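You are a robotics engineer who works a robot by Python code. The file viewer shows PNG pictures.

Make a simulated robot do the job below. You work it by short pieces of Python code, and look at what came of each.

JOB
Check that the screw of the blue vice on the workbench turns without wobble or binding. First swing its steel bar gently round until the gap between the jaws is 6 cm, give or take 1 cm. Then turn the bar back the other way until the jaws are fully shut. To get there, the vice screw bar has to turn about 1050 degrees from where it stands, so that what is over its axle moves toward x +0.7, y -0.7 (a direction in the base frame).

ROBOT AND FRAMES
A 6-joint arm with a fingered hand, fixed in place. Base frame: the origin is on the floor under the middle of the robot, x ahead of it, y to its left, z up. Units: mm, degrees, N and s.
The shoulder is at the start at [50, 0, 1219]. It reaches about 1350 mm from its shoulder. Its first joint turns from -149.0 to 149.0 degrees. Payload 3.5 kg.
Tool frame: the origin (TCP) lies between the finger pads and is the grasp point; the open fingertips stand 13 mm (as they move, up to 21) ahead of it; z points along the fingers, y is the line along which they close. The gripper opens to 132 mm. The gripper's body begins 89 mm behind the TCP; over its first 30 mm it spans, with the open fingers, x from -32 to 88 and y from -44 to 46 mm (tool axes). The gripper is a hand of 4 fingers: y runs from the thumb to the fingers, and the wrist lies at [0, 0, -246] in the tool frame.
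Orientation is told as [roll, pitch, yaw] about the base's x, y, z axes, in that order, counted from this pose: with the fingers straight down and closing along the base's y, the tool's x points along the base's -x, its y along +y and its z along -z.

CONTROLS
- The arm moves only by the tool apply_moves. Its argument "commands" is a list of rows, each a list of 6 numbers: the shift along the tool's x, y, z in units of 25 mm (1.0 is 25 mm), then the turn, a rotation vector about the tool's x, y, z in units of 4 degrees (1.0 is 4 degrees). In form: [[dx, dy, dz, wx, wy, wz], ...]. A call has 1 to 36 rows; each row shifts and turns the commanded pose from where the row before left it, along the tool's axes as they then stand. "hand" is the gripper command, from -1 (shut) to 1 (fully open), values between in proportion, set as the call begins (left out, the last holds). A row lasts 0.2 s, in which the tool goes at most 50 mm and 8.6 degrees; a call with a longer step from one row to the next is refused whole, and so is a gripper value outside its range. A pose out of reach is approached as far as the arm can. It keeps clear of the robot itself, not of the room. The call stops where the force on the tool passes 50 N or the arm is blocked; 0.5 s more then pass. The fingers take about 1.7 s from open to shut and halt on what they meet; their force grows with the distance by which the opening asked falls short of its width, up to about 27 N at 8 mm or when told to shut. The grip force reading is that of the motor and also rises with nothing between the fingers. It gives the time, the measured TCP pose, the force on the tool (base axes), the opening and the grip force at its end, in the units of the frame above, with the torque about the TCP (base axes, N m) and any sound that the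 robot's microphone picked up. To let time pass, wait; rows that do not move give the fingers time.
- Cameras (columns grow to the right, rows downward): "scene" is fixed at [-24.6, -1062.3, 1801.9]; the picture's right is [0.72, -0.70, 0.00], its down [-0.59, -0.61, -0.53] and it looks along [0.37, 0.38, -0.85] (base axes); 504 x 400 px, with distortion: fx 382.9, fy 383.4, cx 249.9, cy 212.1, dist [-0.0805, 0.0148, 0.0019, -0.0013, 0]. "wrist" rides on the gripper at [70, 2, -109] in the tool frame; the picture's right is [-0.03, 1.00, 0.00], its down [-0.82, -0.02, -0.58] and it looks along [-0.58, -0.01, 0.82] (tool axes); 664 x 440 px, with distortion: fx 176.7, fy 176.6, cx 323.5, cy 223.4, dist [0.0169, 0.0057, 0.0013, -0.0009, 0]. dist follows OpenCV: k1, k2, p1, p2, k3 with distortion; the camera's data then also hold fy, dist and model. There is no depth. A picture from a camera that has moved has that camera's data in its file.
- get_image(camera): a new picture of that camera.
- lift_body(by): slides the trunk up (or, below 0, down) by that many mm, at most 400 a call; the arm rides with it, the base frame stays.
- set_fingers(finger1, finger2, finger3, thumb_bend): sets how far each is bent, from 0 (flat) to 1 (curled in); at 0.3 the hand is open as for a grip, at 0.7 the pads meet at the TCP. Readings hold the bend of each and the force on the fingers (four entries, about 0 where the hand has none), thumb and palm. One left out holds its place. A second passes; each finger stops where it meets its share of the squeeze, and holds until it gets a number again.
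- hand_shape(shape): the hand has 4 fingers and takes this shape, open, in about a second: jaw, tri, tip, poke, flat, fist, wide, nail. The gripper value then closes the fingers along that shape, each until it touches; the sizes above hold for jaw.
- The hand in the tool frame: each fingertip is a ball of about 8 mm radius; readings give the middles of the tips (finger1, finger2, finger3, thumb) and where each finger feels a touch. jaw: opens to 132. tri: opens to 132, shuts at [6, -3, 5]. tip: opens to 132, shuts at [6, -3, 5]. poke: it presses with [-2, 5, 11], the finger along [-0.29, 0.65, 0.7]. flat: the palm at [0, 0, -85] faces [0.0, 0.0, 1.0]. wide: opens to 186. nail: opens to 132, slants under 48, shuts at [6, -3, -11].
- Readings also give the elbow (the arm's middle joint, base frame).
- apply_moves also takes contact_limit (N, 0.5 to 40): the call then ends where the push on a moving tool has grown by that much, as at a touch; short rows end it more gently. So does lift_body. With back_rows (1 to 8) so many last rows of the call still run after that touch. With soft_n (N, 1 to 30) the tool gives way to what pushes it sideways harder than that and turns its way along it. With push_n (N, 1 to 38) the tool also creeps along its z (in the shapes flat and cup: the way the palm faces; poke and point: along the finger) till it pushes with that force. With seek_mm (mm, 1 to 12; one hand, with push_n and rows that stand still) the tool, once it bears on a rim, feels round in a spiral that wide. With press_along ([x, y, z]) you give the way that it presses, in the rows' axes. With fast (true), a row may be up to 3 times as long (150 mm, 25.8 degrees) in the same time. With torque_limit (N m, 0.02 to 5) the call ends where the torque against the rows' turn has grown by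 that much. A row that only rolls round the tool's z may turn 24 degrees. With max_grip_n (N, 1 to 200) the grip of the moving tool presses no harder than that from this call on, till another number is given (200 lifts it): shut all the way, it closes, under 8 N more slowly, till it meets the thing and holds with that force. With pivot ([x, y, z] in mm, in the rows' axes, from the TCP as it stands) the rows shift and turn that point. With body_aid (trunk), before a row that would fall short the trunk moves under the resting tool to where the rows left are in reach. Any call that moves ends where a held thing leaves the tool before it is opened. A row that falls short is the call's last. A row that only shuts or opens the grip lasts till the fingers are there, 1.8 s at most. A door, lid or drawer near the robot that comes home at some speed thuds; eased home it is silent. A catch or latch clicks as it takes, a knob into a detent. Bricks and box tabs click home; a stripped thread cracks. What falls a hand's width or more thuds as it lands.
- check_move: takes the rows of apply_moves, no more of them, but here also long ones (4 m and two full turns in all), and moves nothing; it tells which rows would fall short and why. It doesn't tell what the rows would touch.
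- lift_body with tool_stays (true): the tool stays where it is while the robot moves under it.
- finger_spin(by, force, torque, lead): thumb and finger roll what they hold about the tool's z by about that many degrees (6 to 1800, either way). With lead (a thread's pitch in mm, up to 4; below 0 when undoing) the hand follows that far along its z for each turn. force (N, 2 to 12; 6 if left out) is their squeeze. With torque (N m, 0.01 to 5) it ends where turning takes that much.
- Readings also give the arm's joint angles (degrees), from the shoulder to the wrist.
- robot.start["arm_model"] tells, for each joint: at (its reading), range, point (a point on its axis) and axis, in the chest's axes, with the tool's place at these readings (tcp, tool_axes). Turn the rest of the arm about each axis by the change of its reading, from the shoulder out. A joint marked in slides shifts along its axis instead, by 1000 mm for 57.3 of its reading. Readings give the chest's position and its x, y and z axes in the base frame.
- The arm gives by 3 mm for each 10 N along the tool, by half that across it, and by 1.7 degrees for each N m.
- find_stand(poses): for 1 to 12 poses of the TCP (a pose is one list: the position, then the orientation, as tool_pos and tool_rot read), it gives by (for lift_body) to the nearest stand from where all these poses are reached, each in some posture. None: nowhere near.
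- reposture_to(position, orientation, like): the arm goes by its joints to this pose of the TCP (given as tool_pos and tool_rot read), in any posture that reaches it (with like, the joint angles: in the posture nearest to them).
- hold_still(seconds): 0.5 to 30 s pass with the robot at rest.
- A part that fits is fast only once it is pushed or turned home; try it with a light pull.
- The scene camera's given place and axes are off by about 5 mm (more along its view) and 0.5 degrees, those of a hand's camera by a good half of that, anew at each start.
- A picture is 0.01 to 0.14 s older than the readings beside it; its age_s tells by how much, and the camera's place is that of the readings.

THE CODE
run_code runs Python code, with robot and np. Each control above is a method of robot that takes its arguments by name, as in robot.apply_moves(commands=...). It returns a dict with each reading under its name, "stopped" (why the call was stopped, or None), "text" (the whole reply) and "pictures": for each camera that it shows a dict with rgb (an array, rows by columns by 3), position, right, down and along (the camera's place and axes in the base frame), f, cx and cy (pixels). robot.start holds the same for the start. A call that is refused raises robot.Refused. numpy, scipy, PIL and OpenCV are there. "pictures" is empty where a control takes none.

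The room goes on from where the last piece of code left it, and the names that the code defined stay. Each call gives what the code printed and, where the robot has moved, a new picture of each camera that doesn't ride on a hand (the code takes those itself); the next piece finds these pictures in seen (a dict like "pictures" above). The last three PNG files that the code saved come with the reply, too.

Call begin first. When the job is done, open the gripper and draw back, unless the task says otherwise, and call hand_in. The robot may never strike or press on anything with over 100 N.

Request:
begin()

```text
The code runs in /workdir/runs/start0.
time_s: 0.0
tool_pos: [881.4, -383.2, 973.8]
tool_rot: [-0.1, 0.0, 0.0]
contact_force: [0.4, -0.2, 0.4]
torque: [0.02, 0.01, 0.0]
grip_width: 131.9
finger_force: 0.2
shape: jaw
bend: [0.3, 0.3, 0.3, 0.3]
finger forces: [0.0, 0.0, 0.1, 0.0, 0.0, 0.0]
fingertips: [[18.2, 73.6, 4.5], [-18.0, 73.6, 5.1], [-17.8, -74.0, 5.5], [17.6, -74.4, 4.9]]
joint angles: [24.7, 0.0, 11.1, 13.9, 0.0, -90.0, -114.7]
elbow: [791.3, -340.8, 1220.8]
trunk travel left (down, up): [-884.0, 86.0]
chest position: [-0.2, -0.2, 1218.6]
chest axes: [[1.0, 0.0, 0.0], [0.0, 1.0, 0.0], [0.0, 0.0, 1.0]]
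at 0 s; pictures: scene
```

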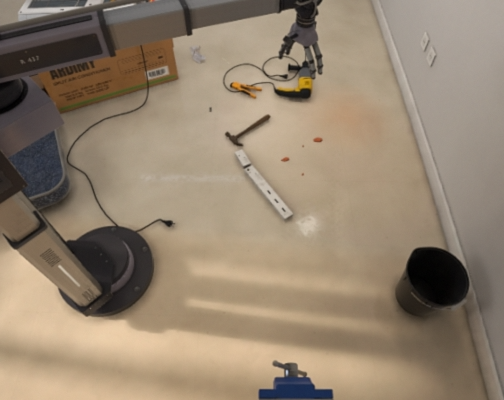

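```python
import numpy as np, json
from PIL import Image
print({k:v for k,v in robot.start.items() if k not in('pictures',)})
def save(p,name,scale=2):
    im=Image.fromarray(p['rgb'].astype(np.uint8)); im=im.resize((im.width*scale,im.height*scale),Image.LANCZOS); im.save(name)
r=robot.get_image(camera='wrist'); print(r.keys())
pw=r['pictures']['wrist']; print({k:v for k,v in pw.items() if k!='rgb'})
save(pw,'w.png')
r=robot.get_image(camera='scene')
ps=r['pictures']['scene']; print({k:v for k,v in ps.items() if k!='rgb'})
save(ps,'s.png',3)
```

```text
{'stopped': None, 'text': 'time_s: 0.0\ntool_pos: [881.4, -383.2, 973.8]\ntool_rot: [-0.1, 0.0, 0.0]\ncontact_force: [0.4, -0.2, 0.4]\ntorque: [0.02, 0.01, 0.0]\ngrip_width: 131.9\nfinger_force: 0.2\nshape: jaw\nbend: [0.3, 0.3, 0.3, 0.3]\nfinger forces: [0.0, 0.0, 0.1, 0.0, 0.0, 0.0]\nfingertips: [[18.2, 73.6, 4.5], [-18.0, 73.6, 5.1], [-17.8, -74.0, 5.5], [17.6, -74.4, 4.9]]\njoint angles: [24.7, 0.0, 11.1, 13.9, 0.0, -90.0, -114.7]\nelbow: [791.3, -340.8, 1220.8]\ntrunk travel left (down, up): [-884.0, 86.0]\nchest position: [-0.2, -0.2, 1218.6]\nchest axes: [[1.0, 0.0, 0.0], [0.0, 1.0, 0.0], [0.0, 0.0, 1.0]]', 'time_s': 0.0, 'tool_pos': [881.4, -383.2, 973.8], 'tool_rot': [-0.1, 0.0, 0.0], 'contact_force': [0.4, -0.2, 0.4], 'torque': [0.02, 0.01, 0.0], 'grip_width': 131.9, 'finger_force': 0.2, 'shape': 'jaw', 'bend': [0.3, 0.3, 0.3, 0.3], 'finger forces': [0.0, 0.0, 0.1, 0.0, 0.0, 0.0], 'fingertips': [[18.2, 73.6, 4.5], [-18.0, 73.6, 5.1], [-17.8, -74.0, 5.5], [17.6, -74.4, 4.9]], 'joint angles': [24.7, 0.0, 11.1, 13.9, 0.0, -90.0, -114.7], 'elbow': [791.3, -340.8, 1220.8], 'trunk travel left (down, up)': [-884.0, 86.0], 'chest position': [-0.2, -0.2, 1218.6], 'chest axes': [[1.0, 0.0, 0.0], [0.0, 1.0, 0.0], [0.0, 0.0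, 1.0]], 'arm_model': {'at': [24.71, 0.0, 11.05, 13.89, 0.0, -90.0, -114.7], 'range': [[-147.0, 147.0], [0.0, 0.0], [0.0, 18.0], [0.0, 18.0], [-164.0, 164.0], [-115.0, 115.0], [-172.0, 172.0]], 'point': [[50.0, 0.0, -110.0], [50.0, 0.0, 0.0], [552.3, -231.1, 0.0], [790.7, -340.8, 0.0], [790.7, -340.8, 0.0], [881.5, -382.6, 0.0], [881.5, -382.6, -65.0]], 'axis': [[0.0, 0.0, -1.0], [0.0, 0.0, 0.0], [0.9085, -0.418, 0.0], [0.9085, -0.418, 0.0], [0.9085, -0.418, 0.0], [-0.418, -0.9085, 0.0], [0.0, 0.0, -1.0]], 'slides': [False, False, True, True, False, False, False], 'tcp': [881.5, -382.6, -246.4], 'tool_axes': [[-1.0, 0.0001, 0.0], [0.0, 1.0, 0.0], [0.0, 0.0, -1.0]]}}
dict_keys(['stopped', 'text', 'taken', 'pictures'])
{'position': array([ 810.8, -380.1, 1081.5]), 'right': array([ 0.0254,  0.9997, -0.0016]), 'down': array([ 0.8165, -0.0198,  0.577 ]), 'along': array([ 0.5768, -0.016 , -0.8167]), 'f': 176.7, 'cx': 323.5, 'cy': 223.4, 'fy': 176.6, 'dist': array([ 0.0169,  0.0057,  0.0013, -0.0009,  0.    ]), 'model': 'radial', 'age_s': 0.026}
{'position': array([  -24.6, -1062.3,  1801.9]), 'right': array([ 0.7179, -0.6962,  0.    ]), 'down': array([-0.5923, -0.6108, -0.5255]), 'along': array([ 0.3658,  0.3772, -0.8508]), 'f': 382.9, 'cx': 249.9, 'cy': 212.1, 'fy': 383.4, 'dist': array([-0.0805,  0.0148,  0.0019, -0.0013,  0.    ]), 'model': 'radial', 'age_s': 0.076}
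at 0 s; pictures: w.png, s.png
```

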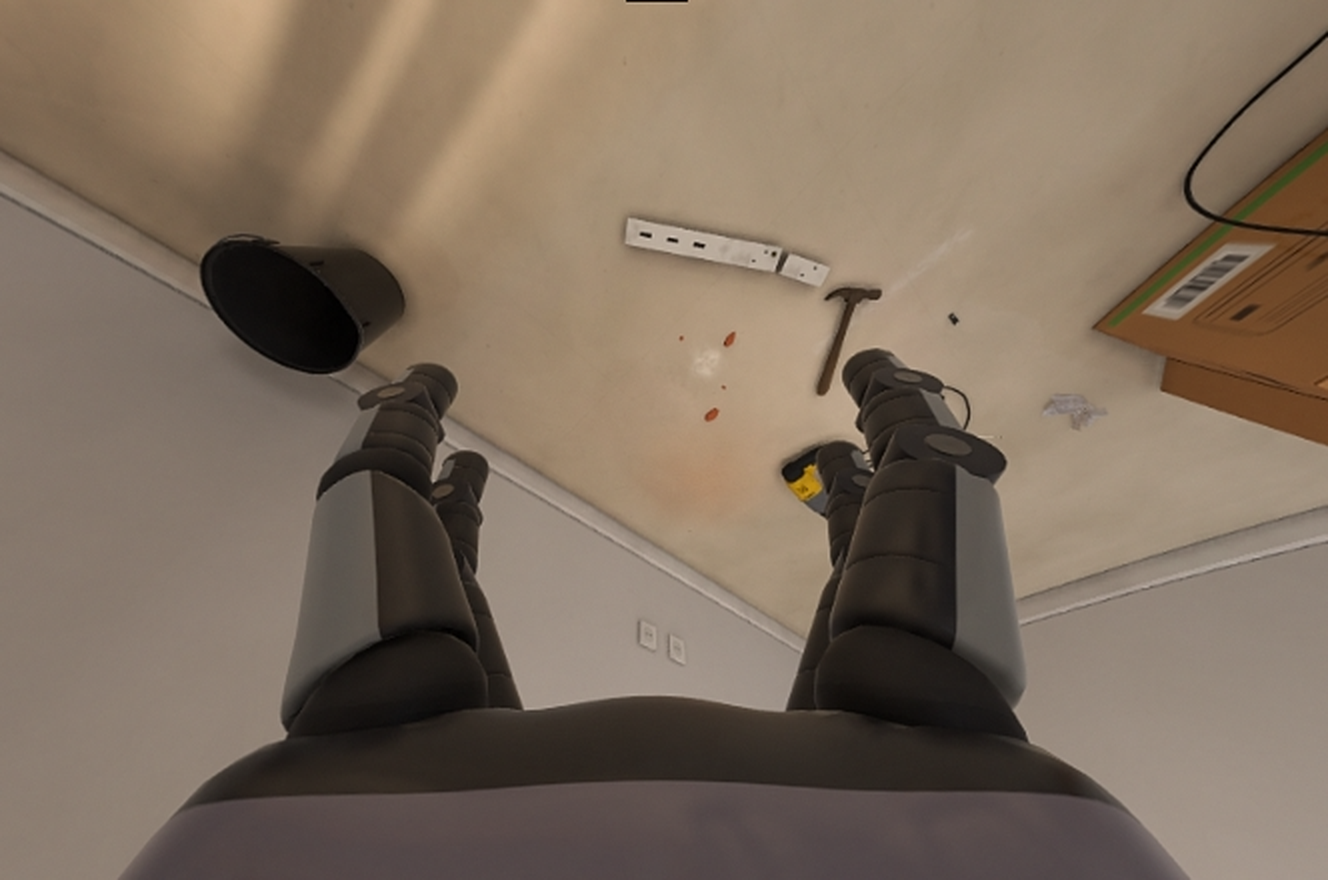

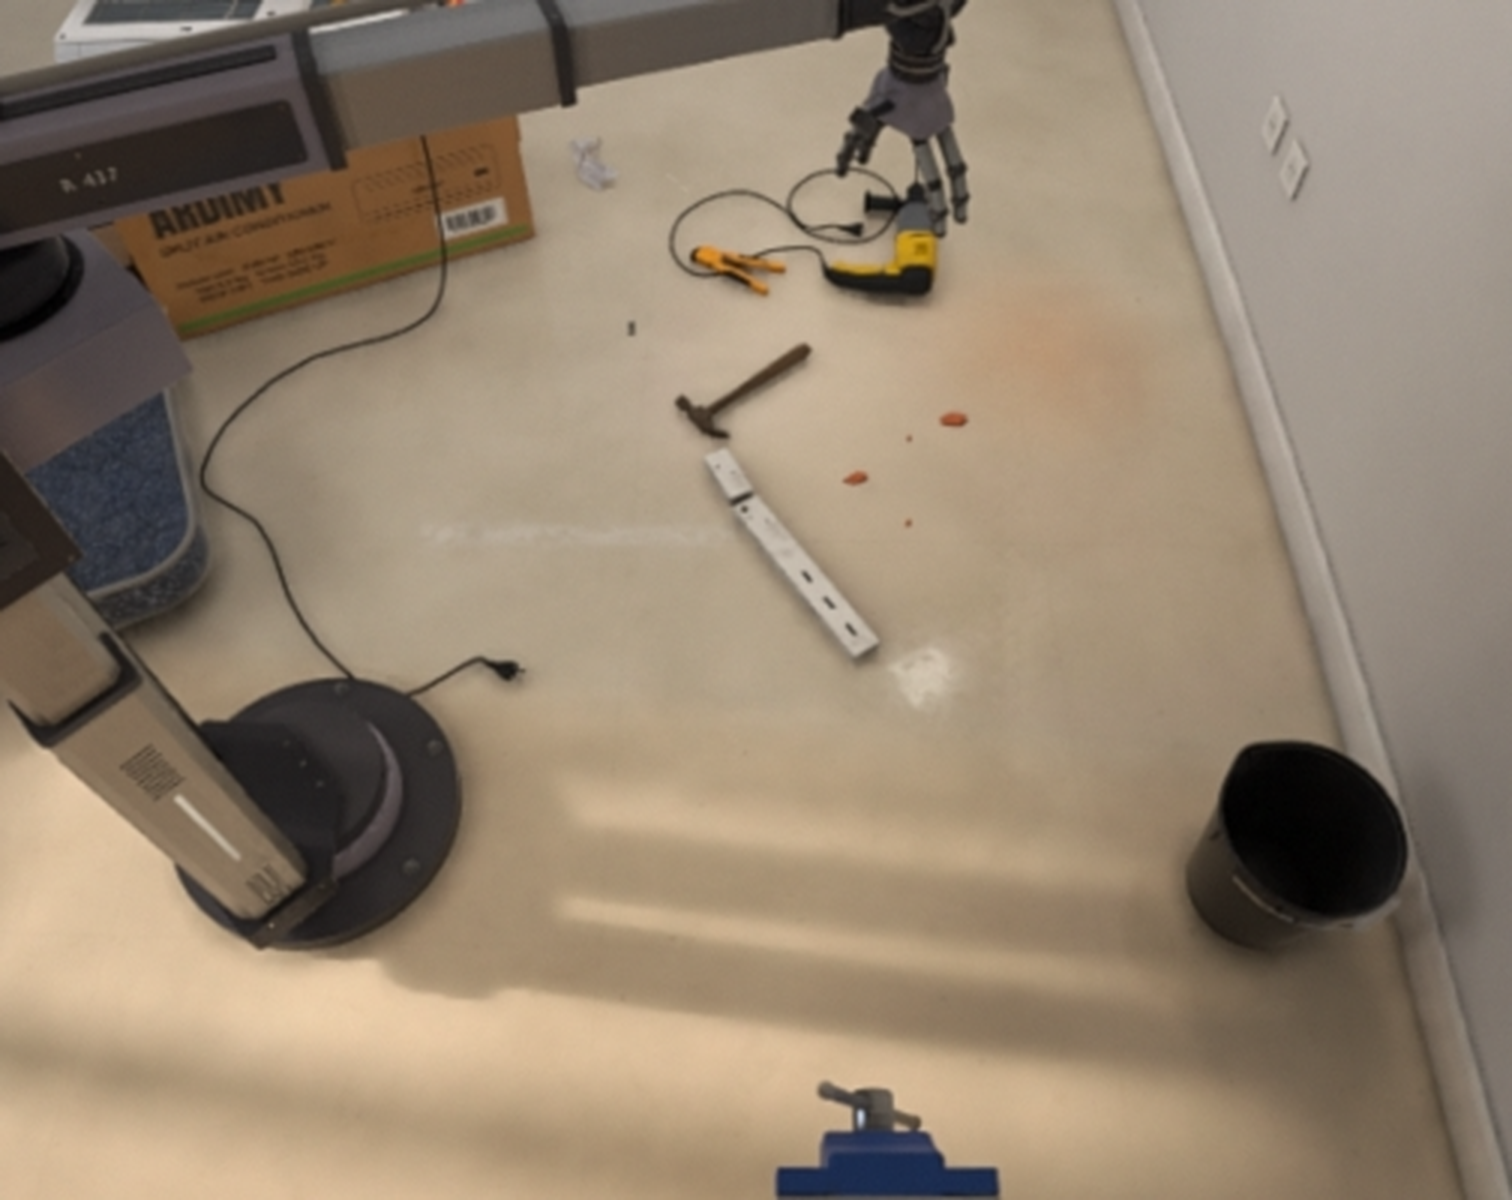

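```python
from scipy.spatial.transform import Rotation as Rot
import cv2
R0=np.diag([-1.,1,-1])
def rpy2R(r): return Rot.from_euler('xyz',r,degrees=True).as_matrix()@R0
def R2rpy(R): return Rot.from_matrix(R@R0.T).as_euler('xyz',degrees=True)
S={'last':robot.start}
def upd(r):
    if 'tool_pos' in r: S['last']=r
    return r
def pose():
    r=S['last']; return np.array(r['tool_pos'],float), rpy2R(r['tool_rot'])
def brief(r):
    print({k:r.get(k) for k in ['stopped','time_s','tool_pos','tool_rot','contact_force','torque','grip_width','joint angles','chest position']})
    for l in r['text'].split('\n'):
        if l.split(':')[0] not in ['time_s','tool_pos','tool_rot','contact_force','torque','grip_width','finger_force','shape','bend','finger forces','fingertips','joint angles','elbow','trunk travel left (down, up)','chest position','chest axes']: print('   >',l)
def rows_path(poses,p,R):
    rows=[]
    for p1,R1 in poses:
        d=R.T@(np.array(p1)-p)/25; w=Rot.from_matrix(R.T@R1).as_rotvec(degrees=True)/4
        rows.append([float(x) for x in list(d)+list(w)]); p=np.array(p1,float);R=R1
    return rows
def interp(p,R,p1,R1,step=25,ang=5):
    p1=np.array(p1,float)
    rv=Rot.from_matrix(R.T@R1).as_rotvec()
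    n=max(1,int(np.ceil(max(np.linalg.norm(p1-p)/step,np.degrees(np.linalg.norm(rv))/ang))))
    return [(p+(p1-p)*(i/n),R@Rot.from_rotvec(rv*i/n).as_matrix()) for i in range(1,n+1)]
def goto(p1=None,R1=None,step=25,ang=5,check=True,quiet=False,**kw):
    p,R=pose()
    if p1 is None:p1=p
    if R1 is None:R1=R
    rows=rows_path(interp(p,R,p1,R1,step,ang),p,R)
    for i in range(0,len(rows),36):
        r=upd(robot.apply_moves(commands=rows[i:i+36],**kw))
        if r['stopped']:break
    if not quiet: brief(r)
    return r
def chk(p1,R1,step=25,ang=5):
    p,R=pose()
    ps=interp(p,R,p1,R1,step,ang)
    if len(ps)>36: ps=interp(p,R,p1,R1,step*len(ps)/35,ang*len(ps)/35)
    print(robot.check_move(commands=rows_path(ps,p,R))['text'])
PICS={}
def snap(name,cam='wrist',scale=2):
    p=robot.get_image(camera=cam)['pictures'][cam]; PICS[name]=p; save(p,name+'.png',scale); return p
def KD(c): return np.array([[c['f'],0,c['cx']],[0,c['fy'],c['cy']],[0,0,1.]]),np.array(c['dist'],float)
def ray(c,u,v):
    K,D=KD(c); x,y=cv2.undistortPoints(np.array([[[u,v]]],float),K,D)[0,0]
    d=x*np.array(c['right'])+y*np.array(c['down'])+np.array(c['along']); return np.array(c['position'],float),d/np.linalg.norm(d)
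def proj(c,P):
    K,D=KD(c); P=np.atleast_2d(np.array(P,float))-np.array(c['position']); M=np.array([c['right'],c['down'],c['along']])
    return cv2.projectPoints((P@M.T),np.zeros(3),np.zeros(3),K,D)[0][:,0]
def tri(obs):
    A=np.zeros((3,3));b=np.zeros(3)
    rs=[ray(PICS[n],u,v) for n,u,v in obs]
    for o,d in rs:
        M=np.eye(3)-np.outer(d,d);A+=M;b+=M@o
    P=np.linalg.solve(A,b)
    return P,[round(float(np.linalg.norm(np.cross(P-o,d))),1) for o,d in rs]
def crop(name,u0,v0,u1,v1,scale=6,out=None):
    im=Image.fromarray(PICS[name]['rgb'].astype(np.uint8)).crop((u0,v0,u1,v1)); im=im.resize((im.width*scale,im.height*scale),Image.BICUBIC); im.save(out or name+'_c.png')
PICS['s0']=ps
p,R=pose()
chk(p,rpy2R([0,0,-140]))
goto(p+[0,0,60],rpy2R([0,0,-140]))
snap('w1')
```

```text
every row is in reach
fingertips at the last pose, as now bent (base frame): [[943.0, -428.0, 968.0], [915.0, -451.0, 968.0], [820.0, -337.0, 968.0], [848.0, -314.0, 968.0]]
{'stopped': None, 'time_s': 0.7, 'tool_pos': [881.4, -383.0, 973.8], 'tool_rot': [0.1, 0.0, -4.9], 'contact_force': [0.9, 0.0, -0.4], 'torque': [0.0, 0.0, 0.03], 'grip_width': 131.9, 'joint angles': [24.7, 0.0, 11.1, 13.9, 0.0, -90.0, -109.8], 'chest position': [-0.2, -0.2, 1218.6]}
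   > out of reach, approached as far as the arm can: row 2 (row 2: the arm can't take that pose from this posture; short by 4.0 mm and 5.0 degrees)
   > joints allow a turn about the tool's z of: [280.0, -60.0]
at 1 s; pictures: scene, w1.png
```

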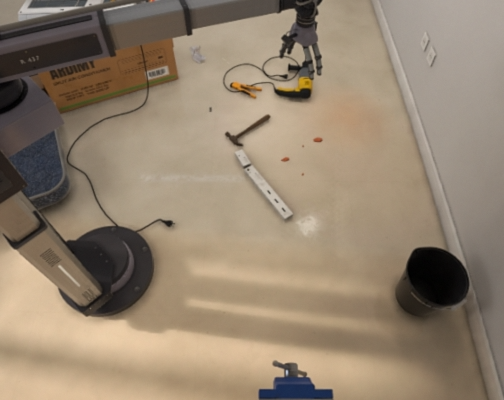

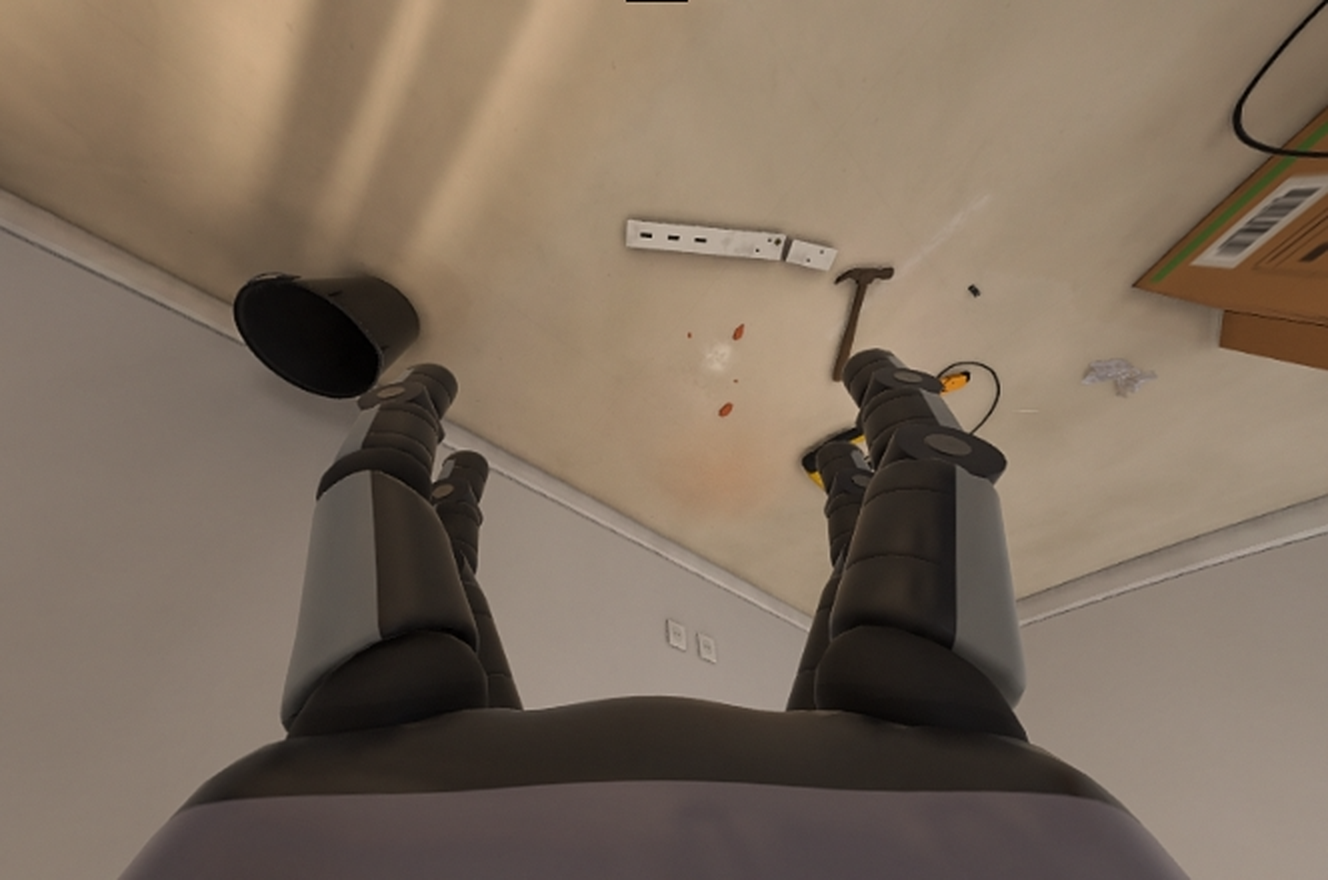

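```python
r=upd(robot.lift_body(by=80)); brief(r)
p,R=pose()
goto(p,rpy2R([0,0,-140]),ang=8)
snap('w1')
```

```text
{'stopped': None, 'time_s': 2.1, 'tool_pos': [880.9, -382.5, 1052.2], 'tool_rot': [0.1, 0.0, -4.9], 'contact_force': [-0.7, -0.6, 0.4], 'torque': [-0.01, 0.01, -0.01], 'grip_width': 131.9, 'joint angles': [24.7, 0.0, 11.1, 13.9, 0.0, -90.0, -109.8], 'chest position': [0.1, -0.4, 1299.0]}
{'stopped': None, 'time_s': 5.9, 'tool_pos': [880.6, -382.6, 1052.3], 'tool_rot': [0.1, -0.2, -140.1], 'contact_force': [0.5, 0.3, 0.3], 'torque': [0.01, -0.01, 0.01], 'grip_width': 131.9, 'joint angles': [24.6, 0.0, 11.2, 13.7, -0.3, -90.0, 25.5], 'chest position': [0.0, -0.4, 1299.0]}
   > joints allow a turn about the tool's z of: [140.0, -190.0]
at 6 s; pictures: scene, w1.png
```

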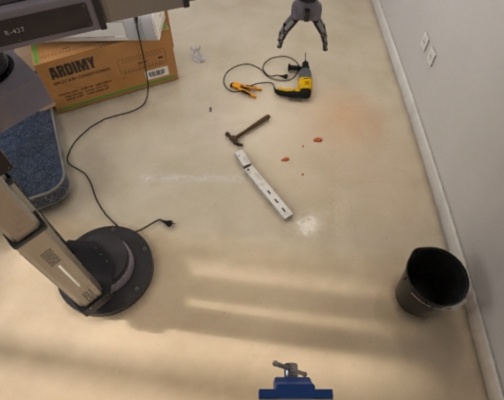

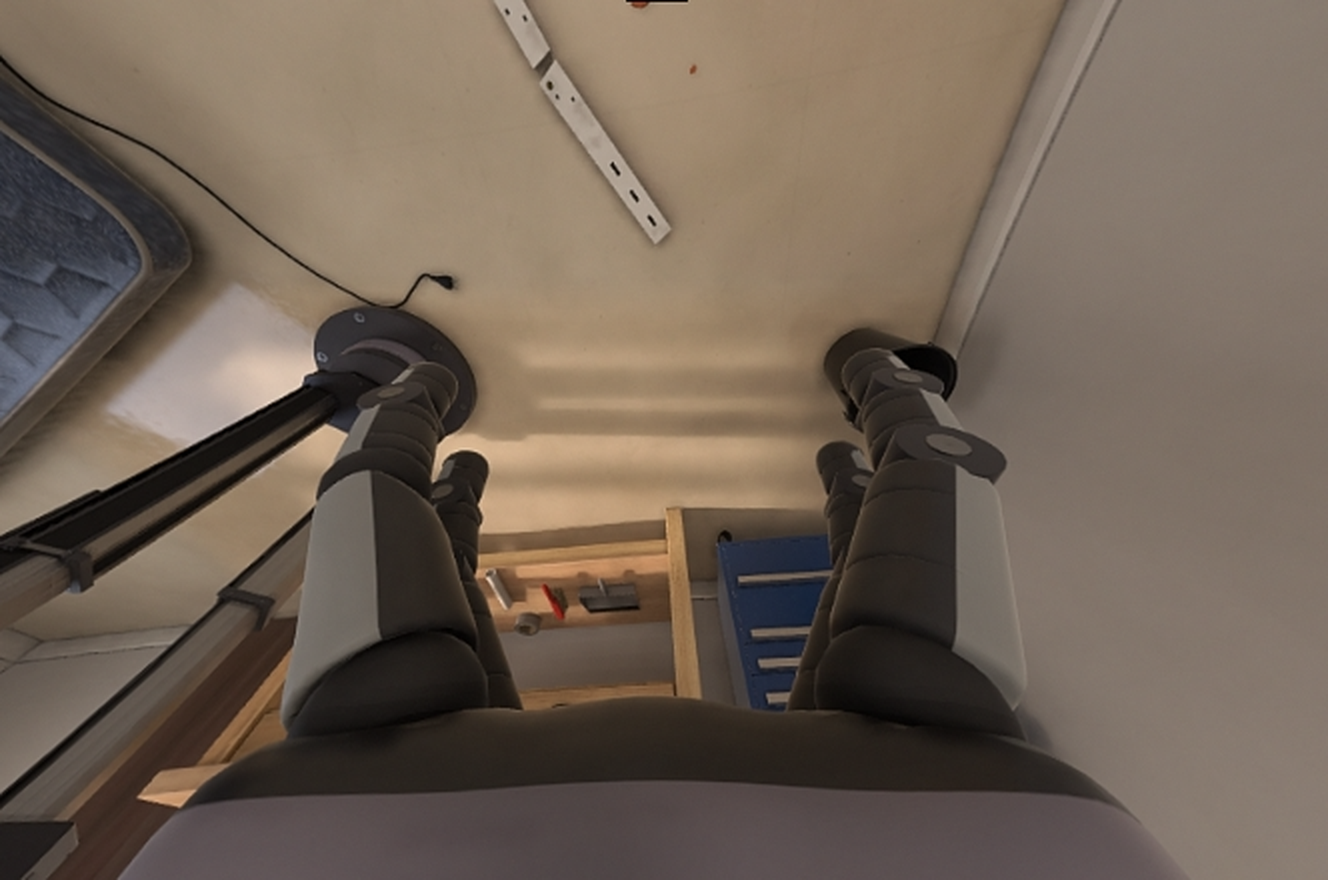

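```python
AM=robot.start['arm_model']
def Rax(a,deg): a=np.array(a,float); return Rot.from_rotvec(a/np.linalg.norm(a)*np.radians(deg)).as_matrix()
# simple FK: q=(j1, r, j5, j6, j7), zc
def fkR(j1,j5,j6,j7):
    Rb=Rax([0,0,-1],j1)@Rax([1,0,0],j5)@Rax([0,-1,0],j6+90)@Rax([0,0,-1],j7+90)@R0
    return Rb
L=246.4
def fk(j1,rr,j5,j6,j7,zc):
    R=fkR(j1,j5,j6,j7); W=np.array([50+rr*np.cos(np.radians(j1)),-rr*np.sin(np.radians(j1)),zc]); return W+L*R[:,2],R
def curq():
    j=S['last']['joint angles']; return np.array([j[0],480+(j[2]+j[3])*1000/57.3,j[4],j[5],j[6]]), S['last']['chest position'][2]
q,zc=curq(); P,R=fk(*q,zc); print(P,R2rpy(R),pose()[0])
def ikR(j1,R):
    M=Rax([0,0,1],j1)@R; z=M[:,2]; out=[]
    for s in(1,-1):
        j6=s*np.degrees(np.arccos(np.clip(z[0],-1,1)))
        # z = Rx(j5)@[cos j6,0,sin j6]
        j5=np.degrees(np.arctan2(-z[1]*s,z[2]*s))
        Rr=fkR(0,j5,j6,0).T@M
        j7=np.degrees(np.arctan2(Rr[1,0],Rr[0,0])); out.append((round(j5,1),round(j6,1),round(j7,1)))
    return out
print(ikR(q[0],pose()[1]))
zt=np.array([-.72,-.69,0]);zt/=np.linalg.norm(zt)
Rh=np.column_stack([[0,0,1],np.cross(zt,[0,0,1]),zt]); print(ikR(72,Rh))
def gojoint(q1,step=25,ang=6,dry=False,**kw):
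    q0,zc=curq(); q1=np.array([a if b is None else b for a,b in zip(q0,q1)],float)
    p,R=pose(); Pm,Rm=fk(*q0,zc); off=p-Pm
    n=1
    while True:
        ps=[fk(*(q0+(q1-q0)*i/n),zc) for i in range(1,n+1)]
        ps=[(a+off,b) for a,b in ps]
        rows=rows_path(ps,p,R); a=np.array(rows)
        if np.linalg.norm(a[:,:3],axis=1).max()*25<=step and np.linalg.norm(a[:,3:],axis=1).max()*4<=ang: break
        n+=1
    if dry: print(n,ps[-1][0],R2rpy(ps[-1][1])); return
    for i in range(0,len(rows),36):
        r=upd(robot.apply_moves(commands=rows[i:i+36],**kw))
        if r['stopped'] or 'out of reach' in r['text']:break
    brief(r); return r
gojoint([None,None,-45,None,None],dry=True)
gojoint([None,None,45,None,None],dry=True)
```

```text
[ 881.00934479 -381.8847123  1052.60337759] [ 1.29154291e-01 -2.70775356e-01 -1.40100305e+02] [ 880.6 -382.6 1052.3]
[(np.float64(179.8), np.float64(90.0), np.float64(-154.5)), (np.float64(-0.2), np.float64(-90.0), np.float64(25.5))]
[(np.float64(90.0), np.float64(64.2), np.float64(0.0)), (np.float64(-90.0), np.float64(-64.2), np.float64(-180.0))]
8 [ 808.60799625 -539.84417411 1124.46551153] [  23.29241429  -39.65952781 -148.60144719]
8 [ 953.666126   -223.00973944 1124.46551153] [ -23.29241429   39.65952781 -148.60144719]
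at 6 s; pictures: none, as the robot has not moved
```

```python
gojoint([35,850,-50,-100,10])
p=snap('w2')
Image.open('w2.png').rotate(180).save('w2.png')
```

```text
{'stopped': None, 'time_s': 9.5, 'tool_pos': [605.5, -618.5, 1141.5], 'tool_rot': [2.0, -50.3, -140.6], 'contact_force': [1.0, -0.3, -0.2], 'torque': [0.02, -0.02, -0.01], 'grip_width': 131.9, 'joint angles': [35.2, 0.0, 9.5, 11.8, -49.5, -99.9, 10.0], 'chest position': [0.9, 0.2, 1299.7]}
   > joints allow a turn about the tool's z of: [160.0, -180.0]
at 9 s; pictures: scene, w2.png
```

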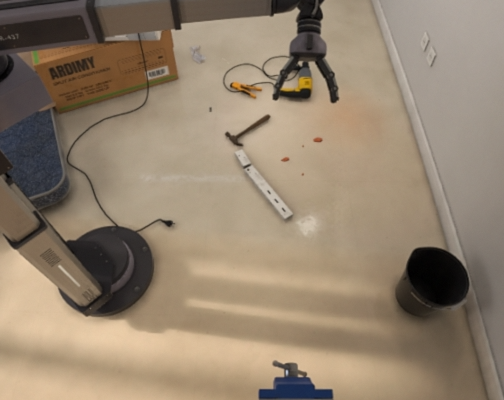

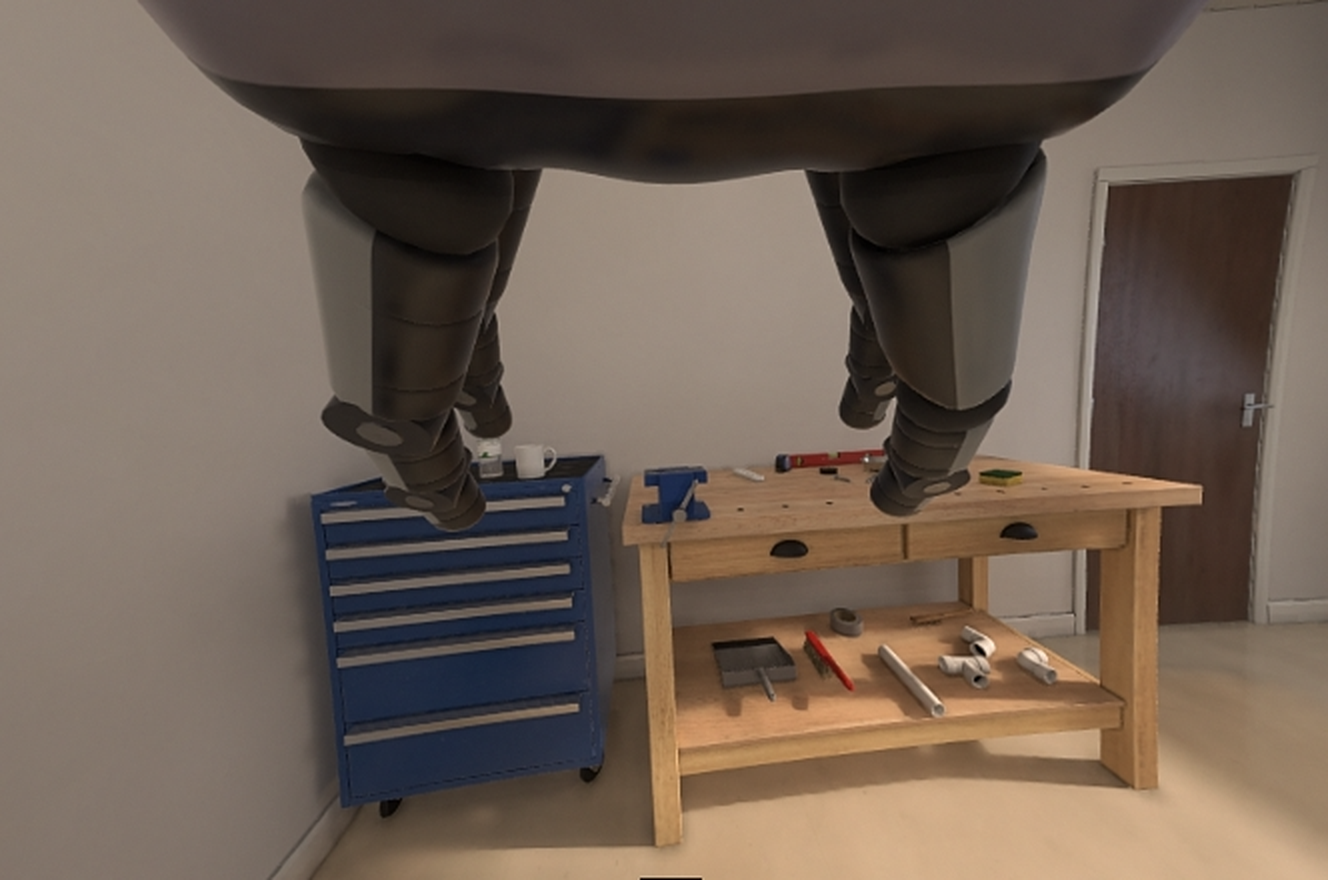

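```python
print(tri([('w2',324,181.5),('s0',291,365)]))
crop('w2',295,155,355,215,14); crop('s0',250,345,340,400,12)
```

```text
(array([  145.5379907 , -1017.10325286,   921.3521065 ]), [0.4, 0.4])
at 9 s; pictures: w2_c.png, s0_c.png
```

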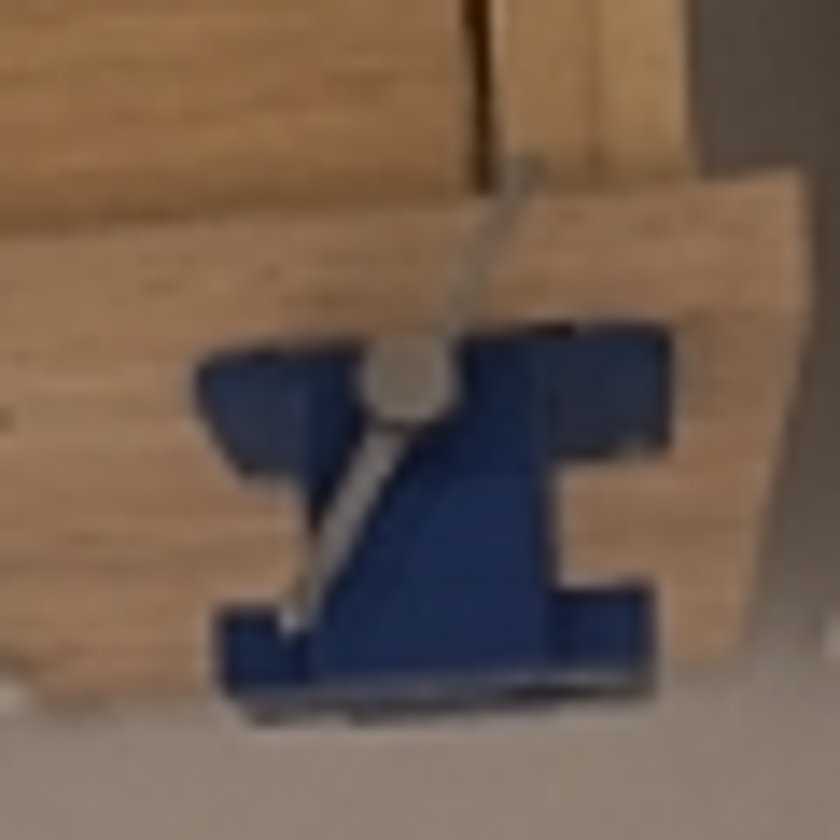

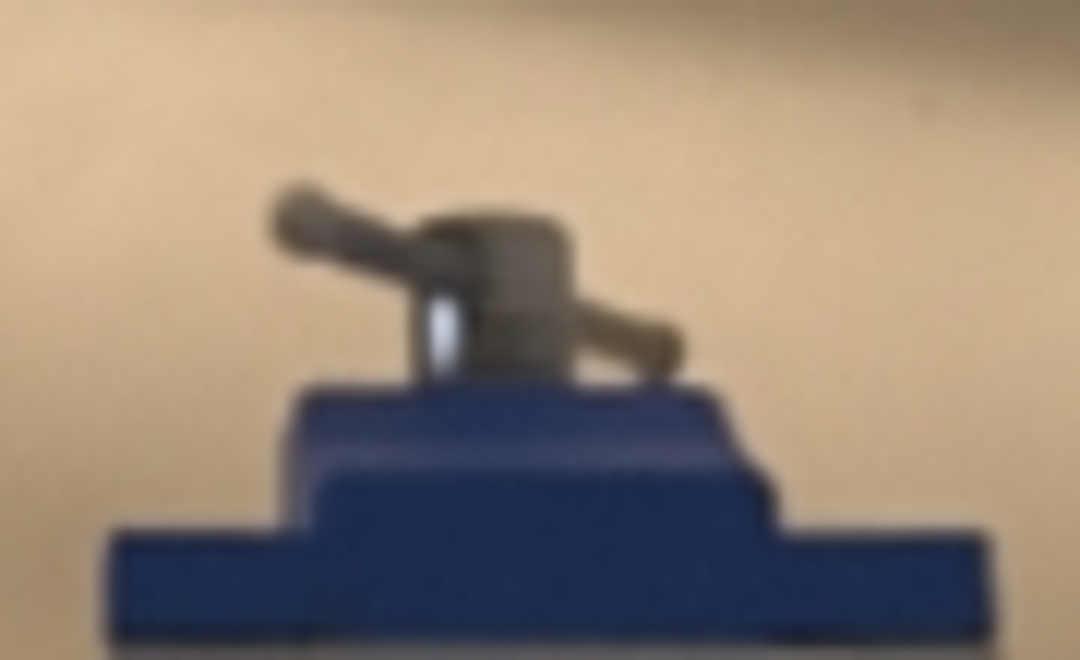

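```python
def Rlook(h,down,roll=0):
    h=np.array([h[0],h[1],0.]);h/=np.linalg.norm(h)
    z=h*np.cos(np.radians(down))+np.array([0,0,-1.])*np.sin(np.radians(down))
    x=h*np.sin(np.radians(down))+np.array([0,0,1.])*np.cos(np.radians(down))
    return np.column_stack([x,np.cross(z,x),z])@Rax([0,0,1],roll)
for j1 in (45,60,72,80): print(j1,ikR(j1,Rlook(zt,30)),ikR(j1,Rlook(zt,45)))
Rt=Rlook(zt,30); j5,j6,j7=ikR(50,Rt)[0]
P,R=fk(50,800,j5,j6,j7,1299.7); print(P,R2rpy(R))
r=upd(robot.reposture_to(position=P.tolist(),orientation=R2rpy(R).tolist(),like=[50,0,9.2,9.2,float(j5),float(j6),float(j7)])); brief(r)
snap('w3')
```

```text
45 [(np.float64(120.0), np.float64(91.1), np.float64(0.6)), (np.float64(-60.0), np.float64(-91.1), np.float64(-179.4))] [(np.float64(135.0), np.float64(90.9), np.float64(0.9)), (np.float64(-45.0), np.float64(-90.9), np.float64(-179.1))]
60 [(np.float64(120.7), np.float64(78.1), np.float64(-7.0)), (np.float64(-59.3), np.float64(-78.1), np.float64(173.0))] [(np.float64(135.8), np.float64(80.3), np.float64(-9.8)), (np.float64(-44.2), np.float64(-80.3), np.float64(170.2))]
72 [(np.float64(122.7), np.float64(67.9), np.float64(-13.6)), (np.float64(-57.3), np.float64(-67.9), np.float64(166.4))] [(np.float64(138.0), np.float64(72.1), np.float64(-18.9)), (np.float64(-42.0), np.float64(-72.1), np.float64(161.1))]
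80 [(np.float64(124.8), np.float64(61.2), np.float64(-18.5)), (np.float64(-55.2), np.float64(-61.2), np.float64(161.5))] [(np.float64(140.3), np.float64(66.8), np.float64(-25.3)), (np.float64(-39.7), np.float64(-66.8), np.float64(154.7))]
[ 410.31779554 -760.49890702 1176.33265981] [-1.93232491e-02  5.99550564e+01  4.37906231e+01]
{'stopped': None, 'time_s': 14.6, 'tool_pos': [411.1, -761.1, 1175.7], 'tool_rot': [-0.4, 60.1, 43.5], 'contact_force': [0.1, -0.1, 0.0], 'torque': [-0.02, -0.01, 0.03], 'grip_width': 131.9, 'joint angles': [49.9, 0.0, 8.2, 10.1, 120.0, 86.6, -1.7], 'chest position': [-0.1, 0.3, 1297.7]}
at 15 s; pictures: scene, w3.png
```

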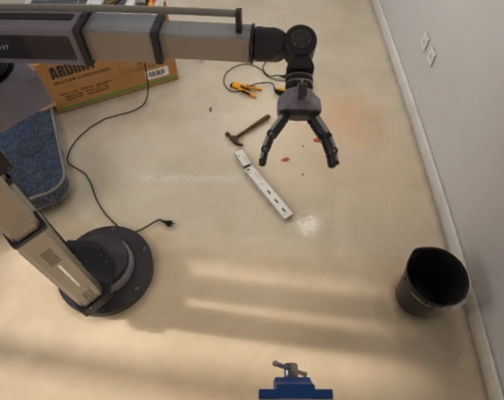

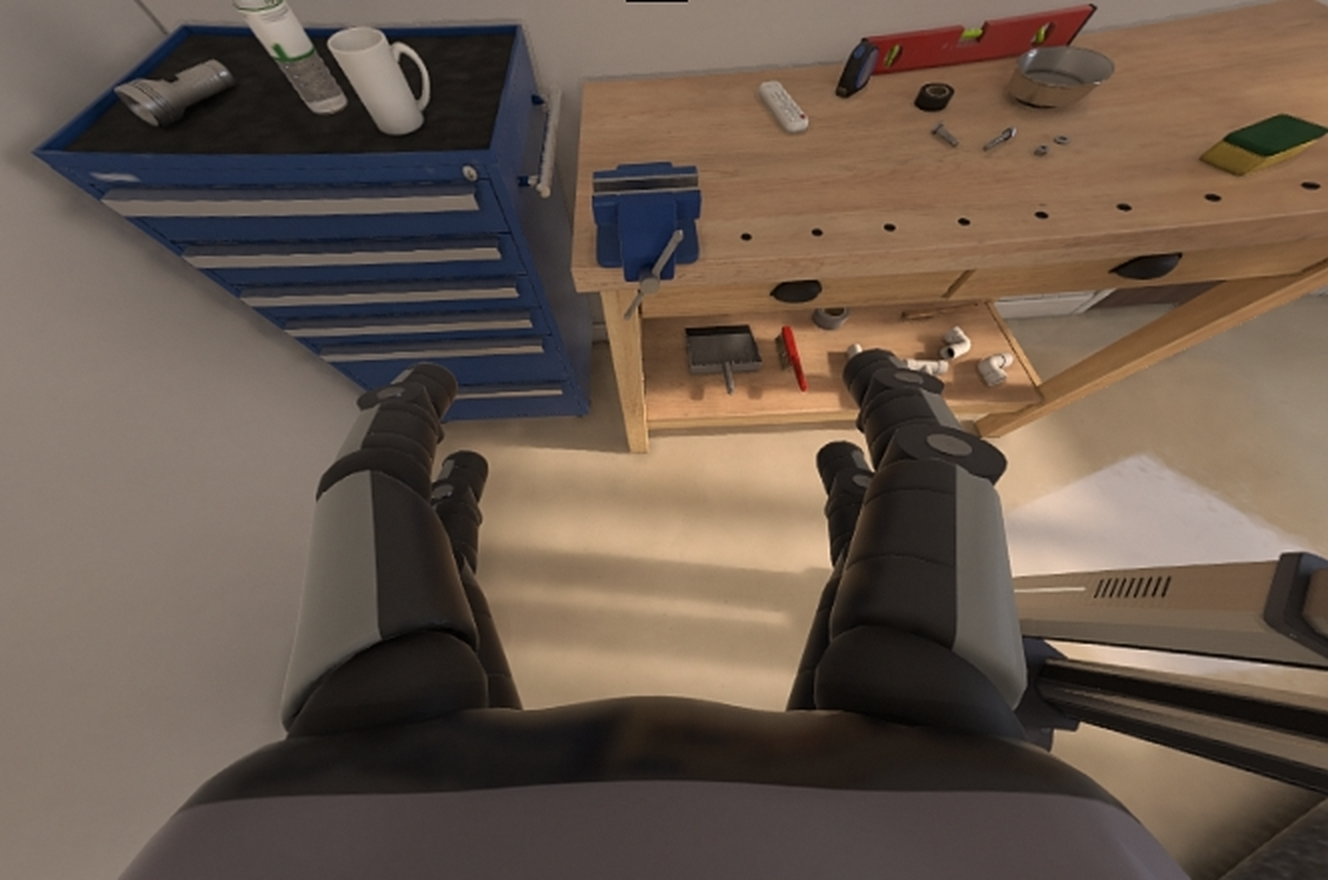

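```python
def ik(P,R):
    W=np.array(P,float)-L*R[:,2]; j1=-np.degrees(np.arctan2(W[1],W[0]-50)); rr=np.hypot(W[0]-50,W[1])
    return [j1,rr,*ikR(j1,R)[0]],W[2]
q,z=ik([200,-965,1176],Rlook(zt,30)); print(q,z)
gojoint(q); snap('w4')
q,z=ik([60,-1100,1150],Rlook(zt,38)); print(q,z)
gojoint(q); snap('w5')
```

```text
[np.float64(69.59430971270304), np.float64(872.0805958864278), np.float64(122.2), np.float64(69.9), np.float64(-12.2)] 1299.2
{'stopped': None, 'time_s': 17.6, 'tool_pos': [197.7, -963.8, 1175.6], 'tool_rot': [0.5, 59.5, 44.3], 'contact_force': [-0.6, 0.9, 0.0], 'torque': [-0.01, 0.01, 0.01], 'grip_width': 131.9, 'joint angles': [69.7, 0.0, 10.4, 12.1, 122.6, 70.0, -12.7], 'chest position': [-0.1, 0.3, 1300.6]}
   > joints allow a turn about the tool's z of: [180.0, -160.0]
[np.float64(81.1597867468556), np.float64(977.2647656528819), np.float64(133.6), np.float64(63.2), np.float64(-23.3)] 1301.698987520242
{'stopped': None, 'time_s': 19.8, 'tool_pos': [59.0, -1099.9, 1149.6], 'tool_rot': [0.0, 52.1, 43.4], 'contact_force': [0.2, 0.8, -0.3], 'torque': [-0.02, -0.01, -0.01], 'grip_width': 131.9, 'joint angles': [81.1, 0.0, 13.4, 15.1, 133.4, 63.3, -23.0], 'chest position': [0.0, 0.2, 1300.5]}
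   > joints allow a turn about the tool's z of: [190.0, -150.0]
at 20 s; pictures: scene, w4.png, w5.png
```

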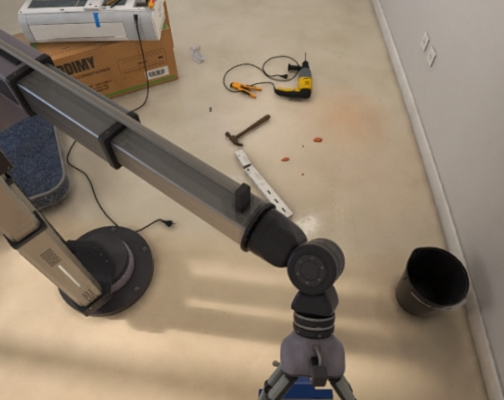

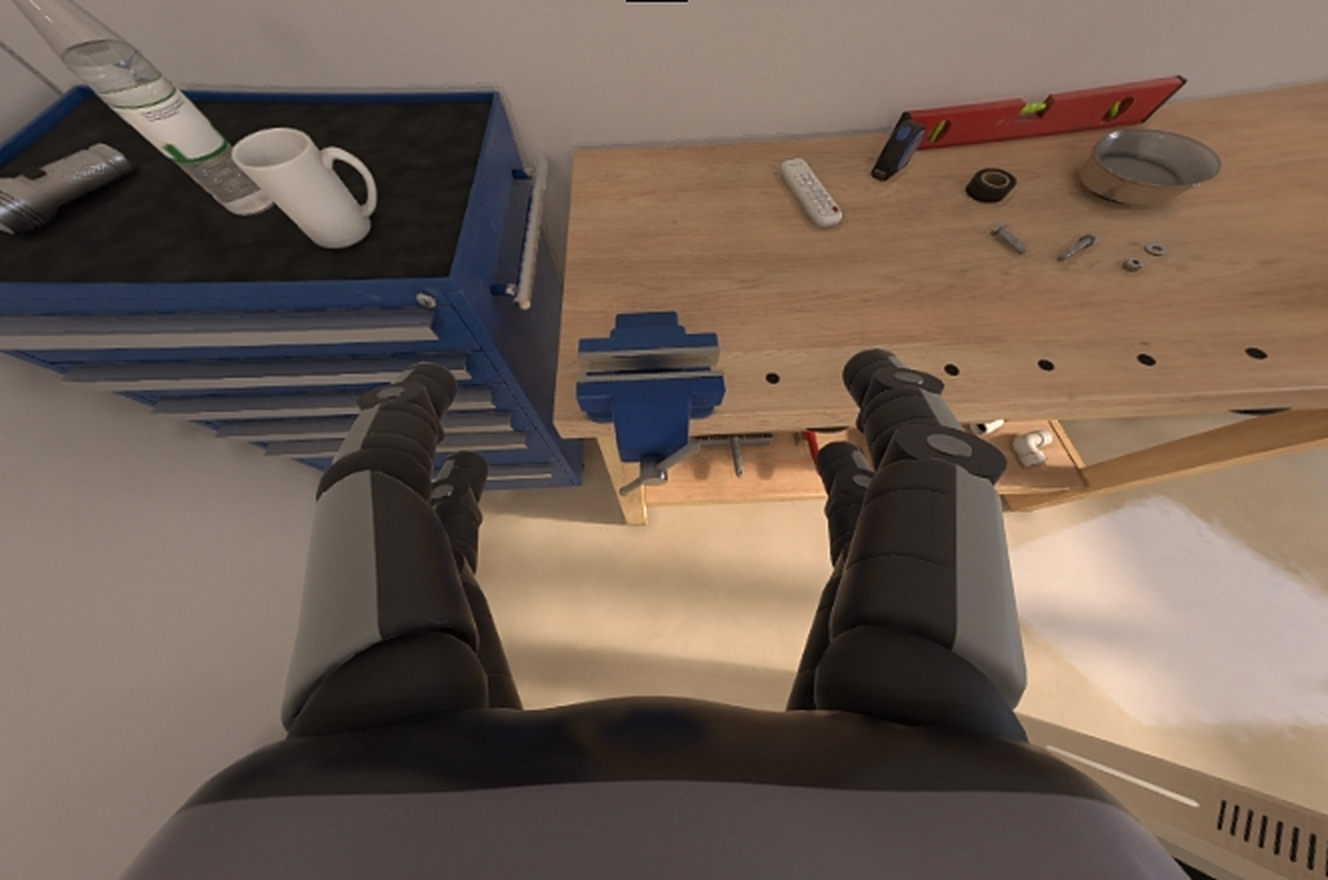

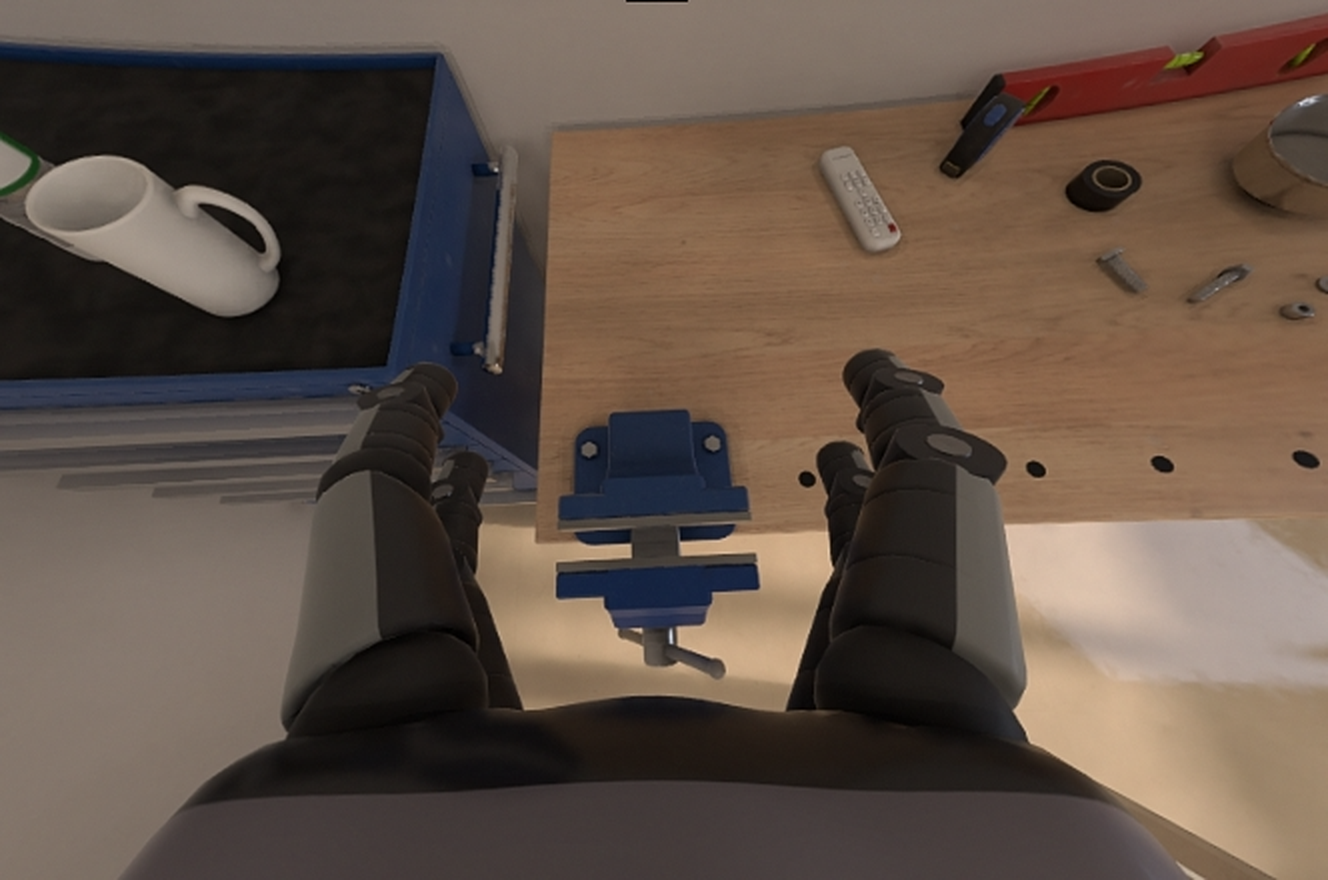

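```python
crop('w3',285,70,365,170,10); crop('w4',280,150,370,255,10); crop('w5',270,235,390,345,9)
```

```text
at 20 s; pictures: w3_c.png, w4_c.png, w5_c.png
```

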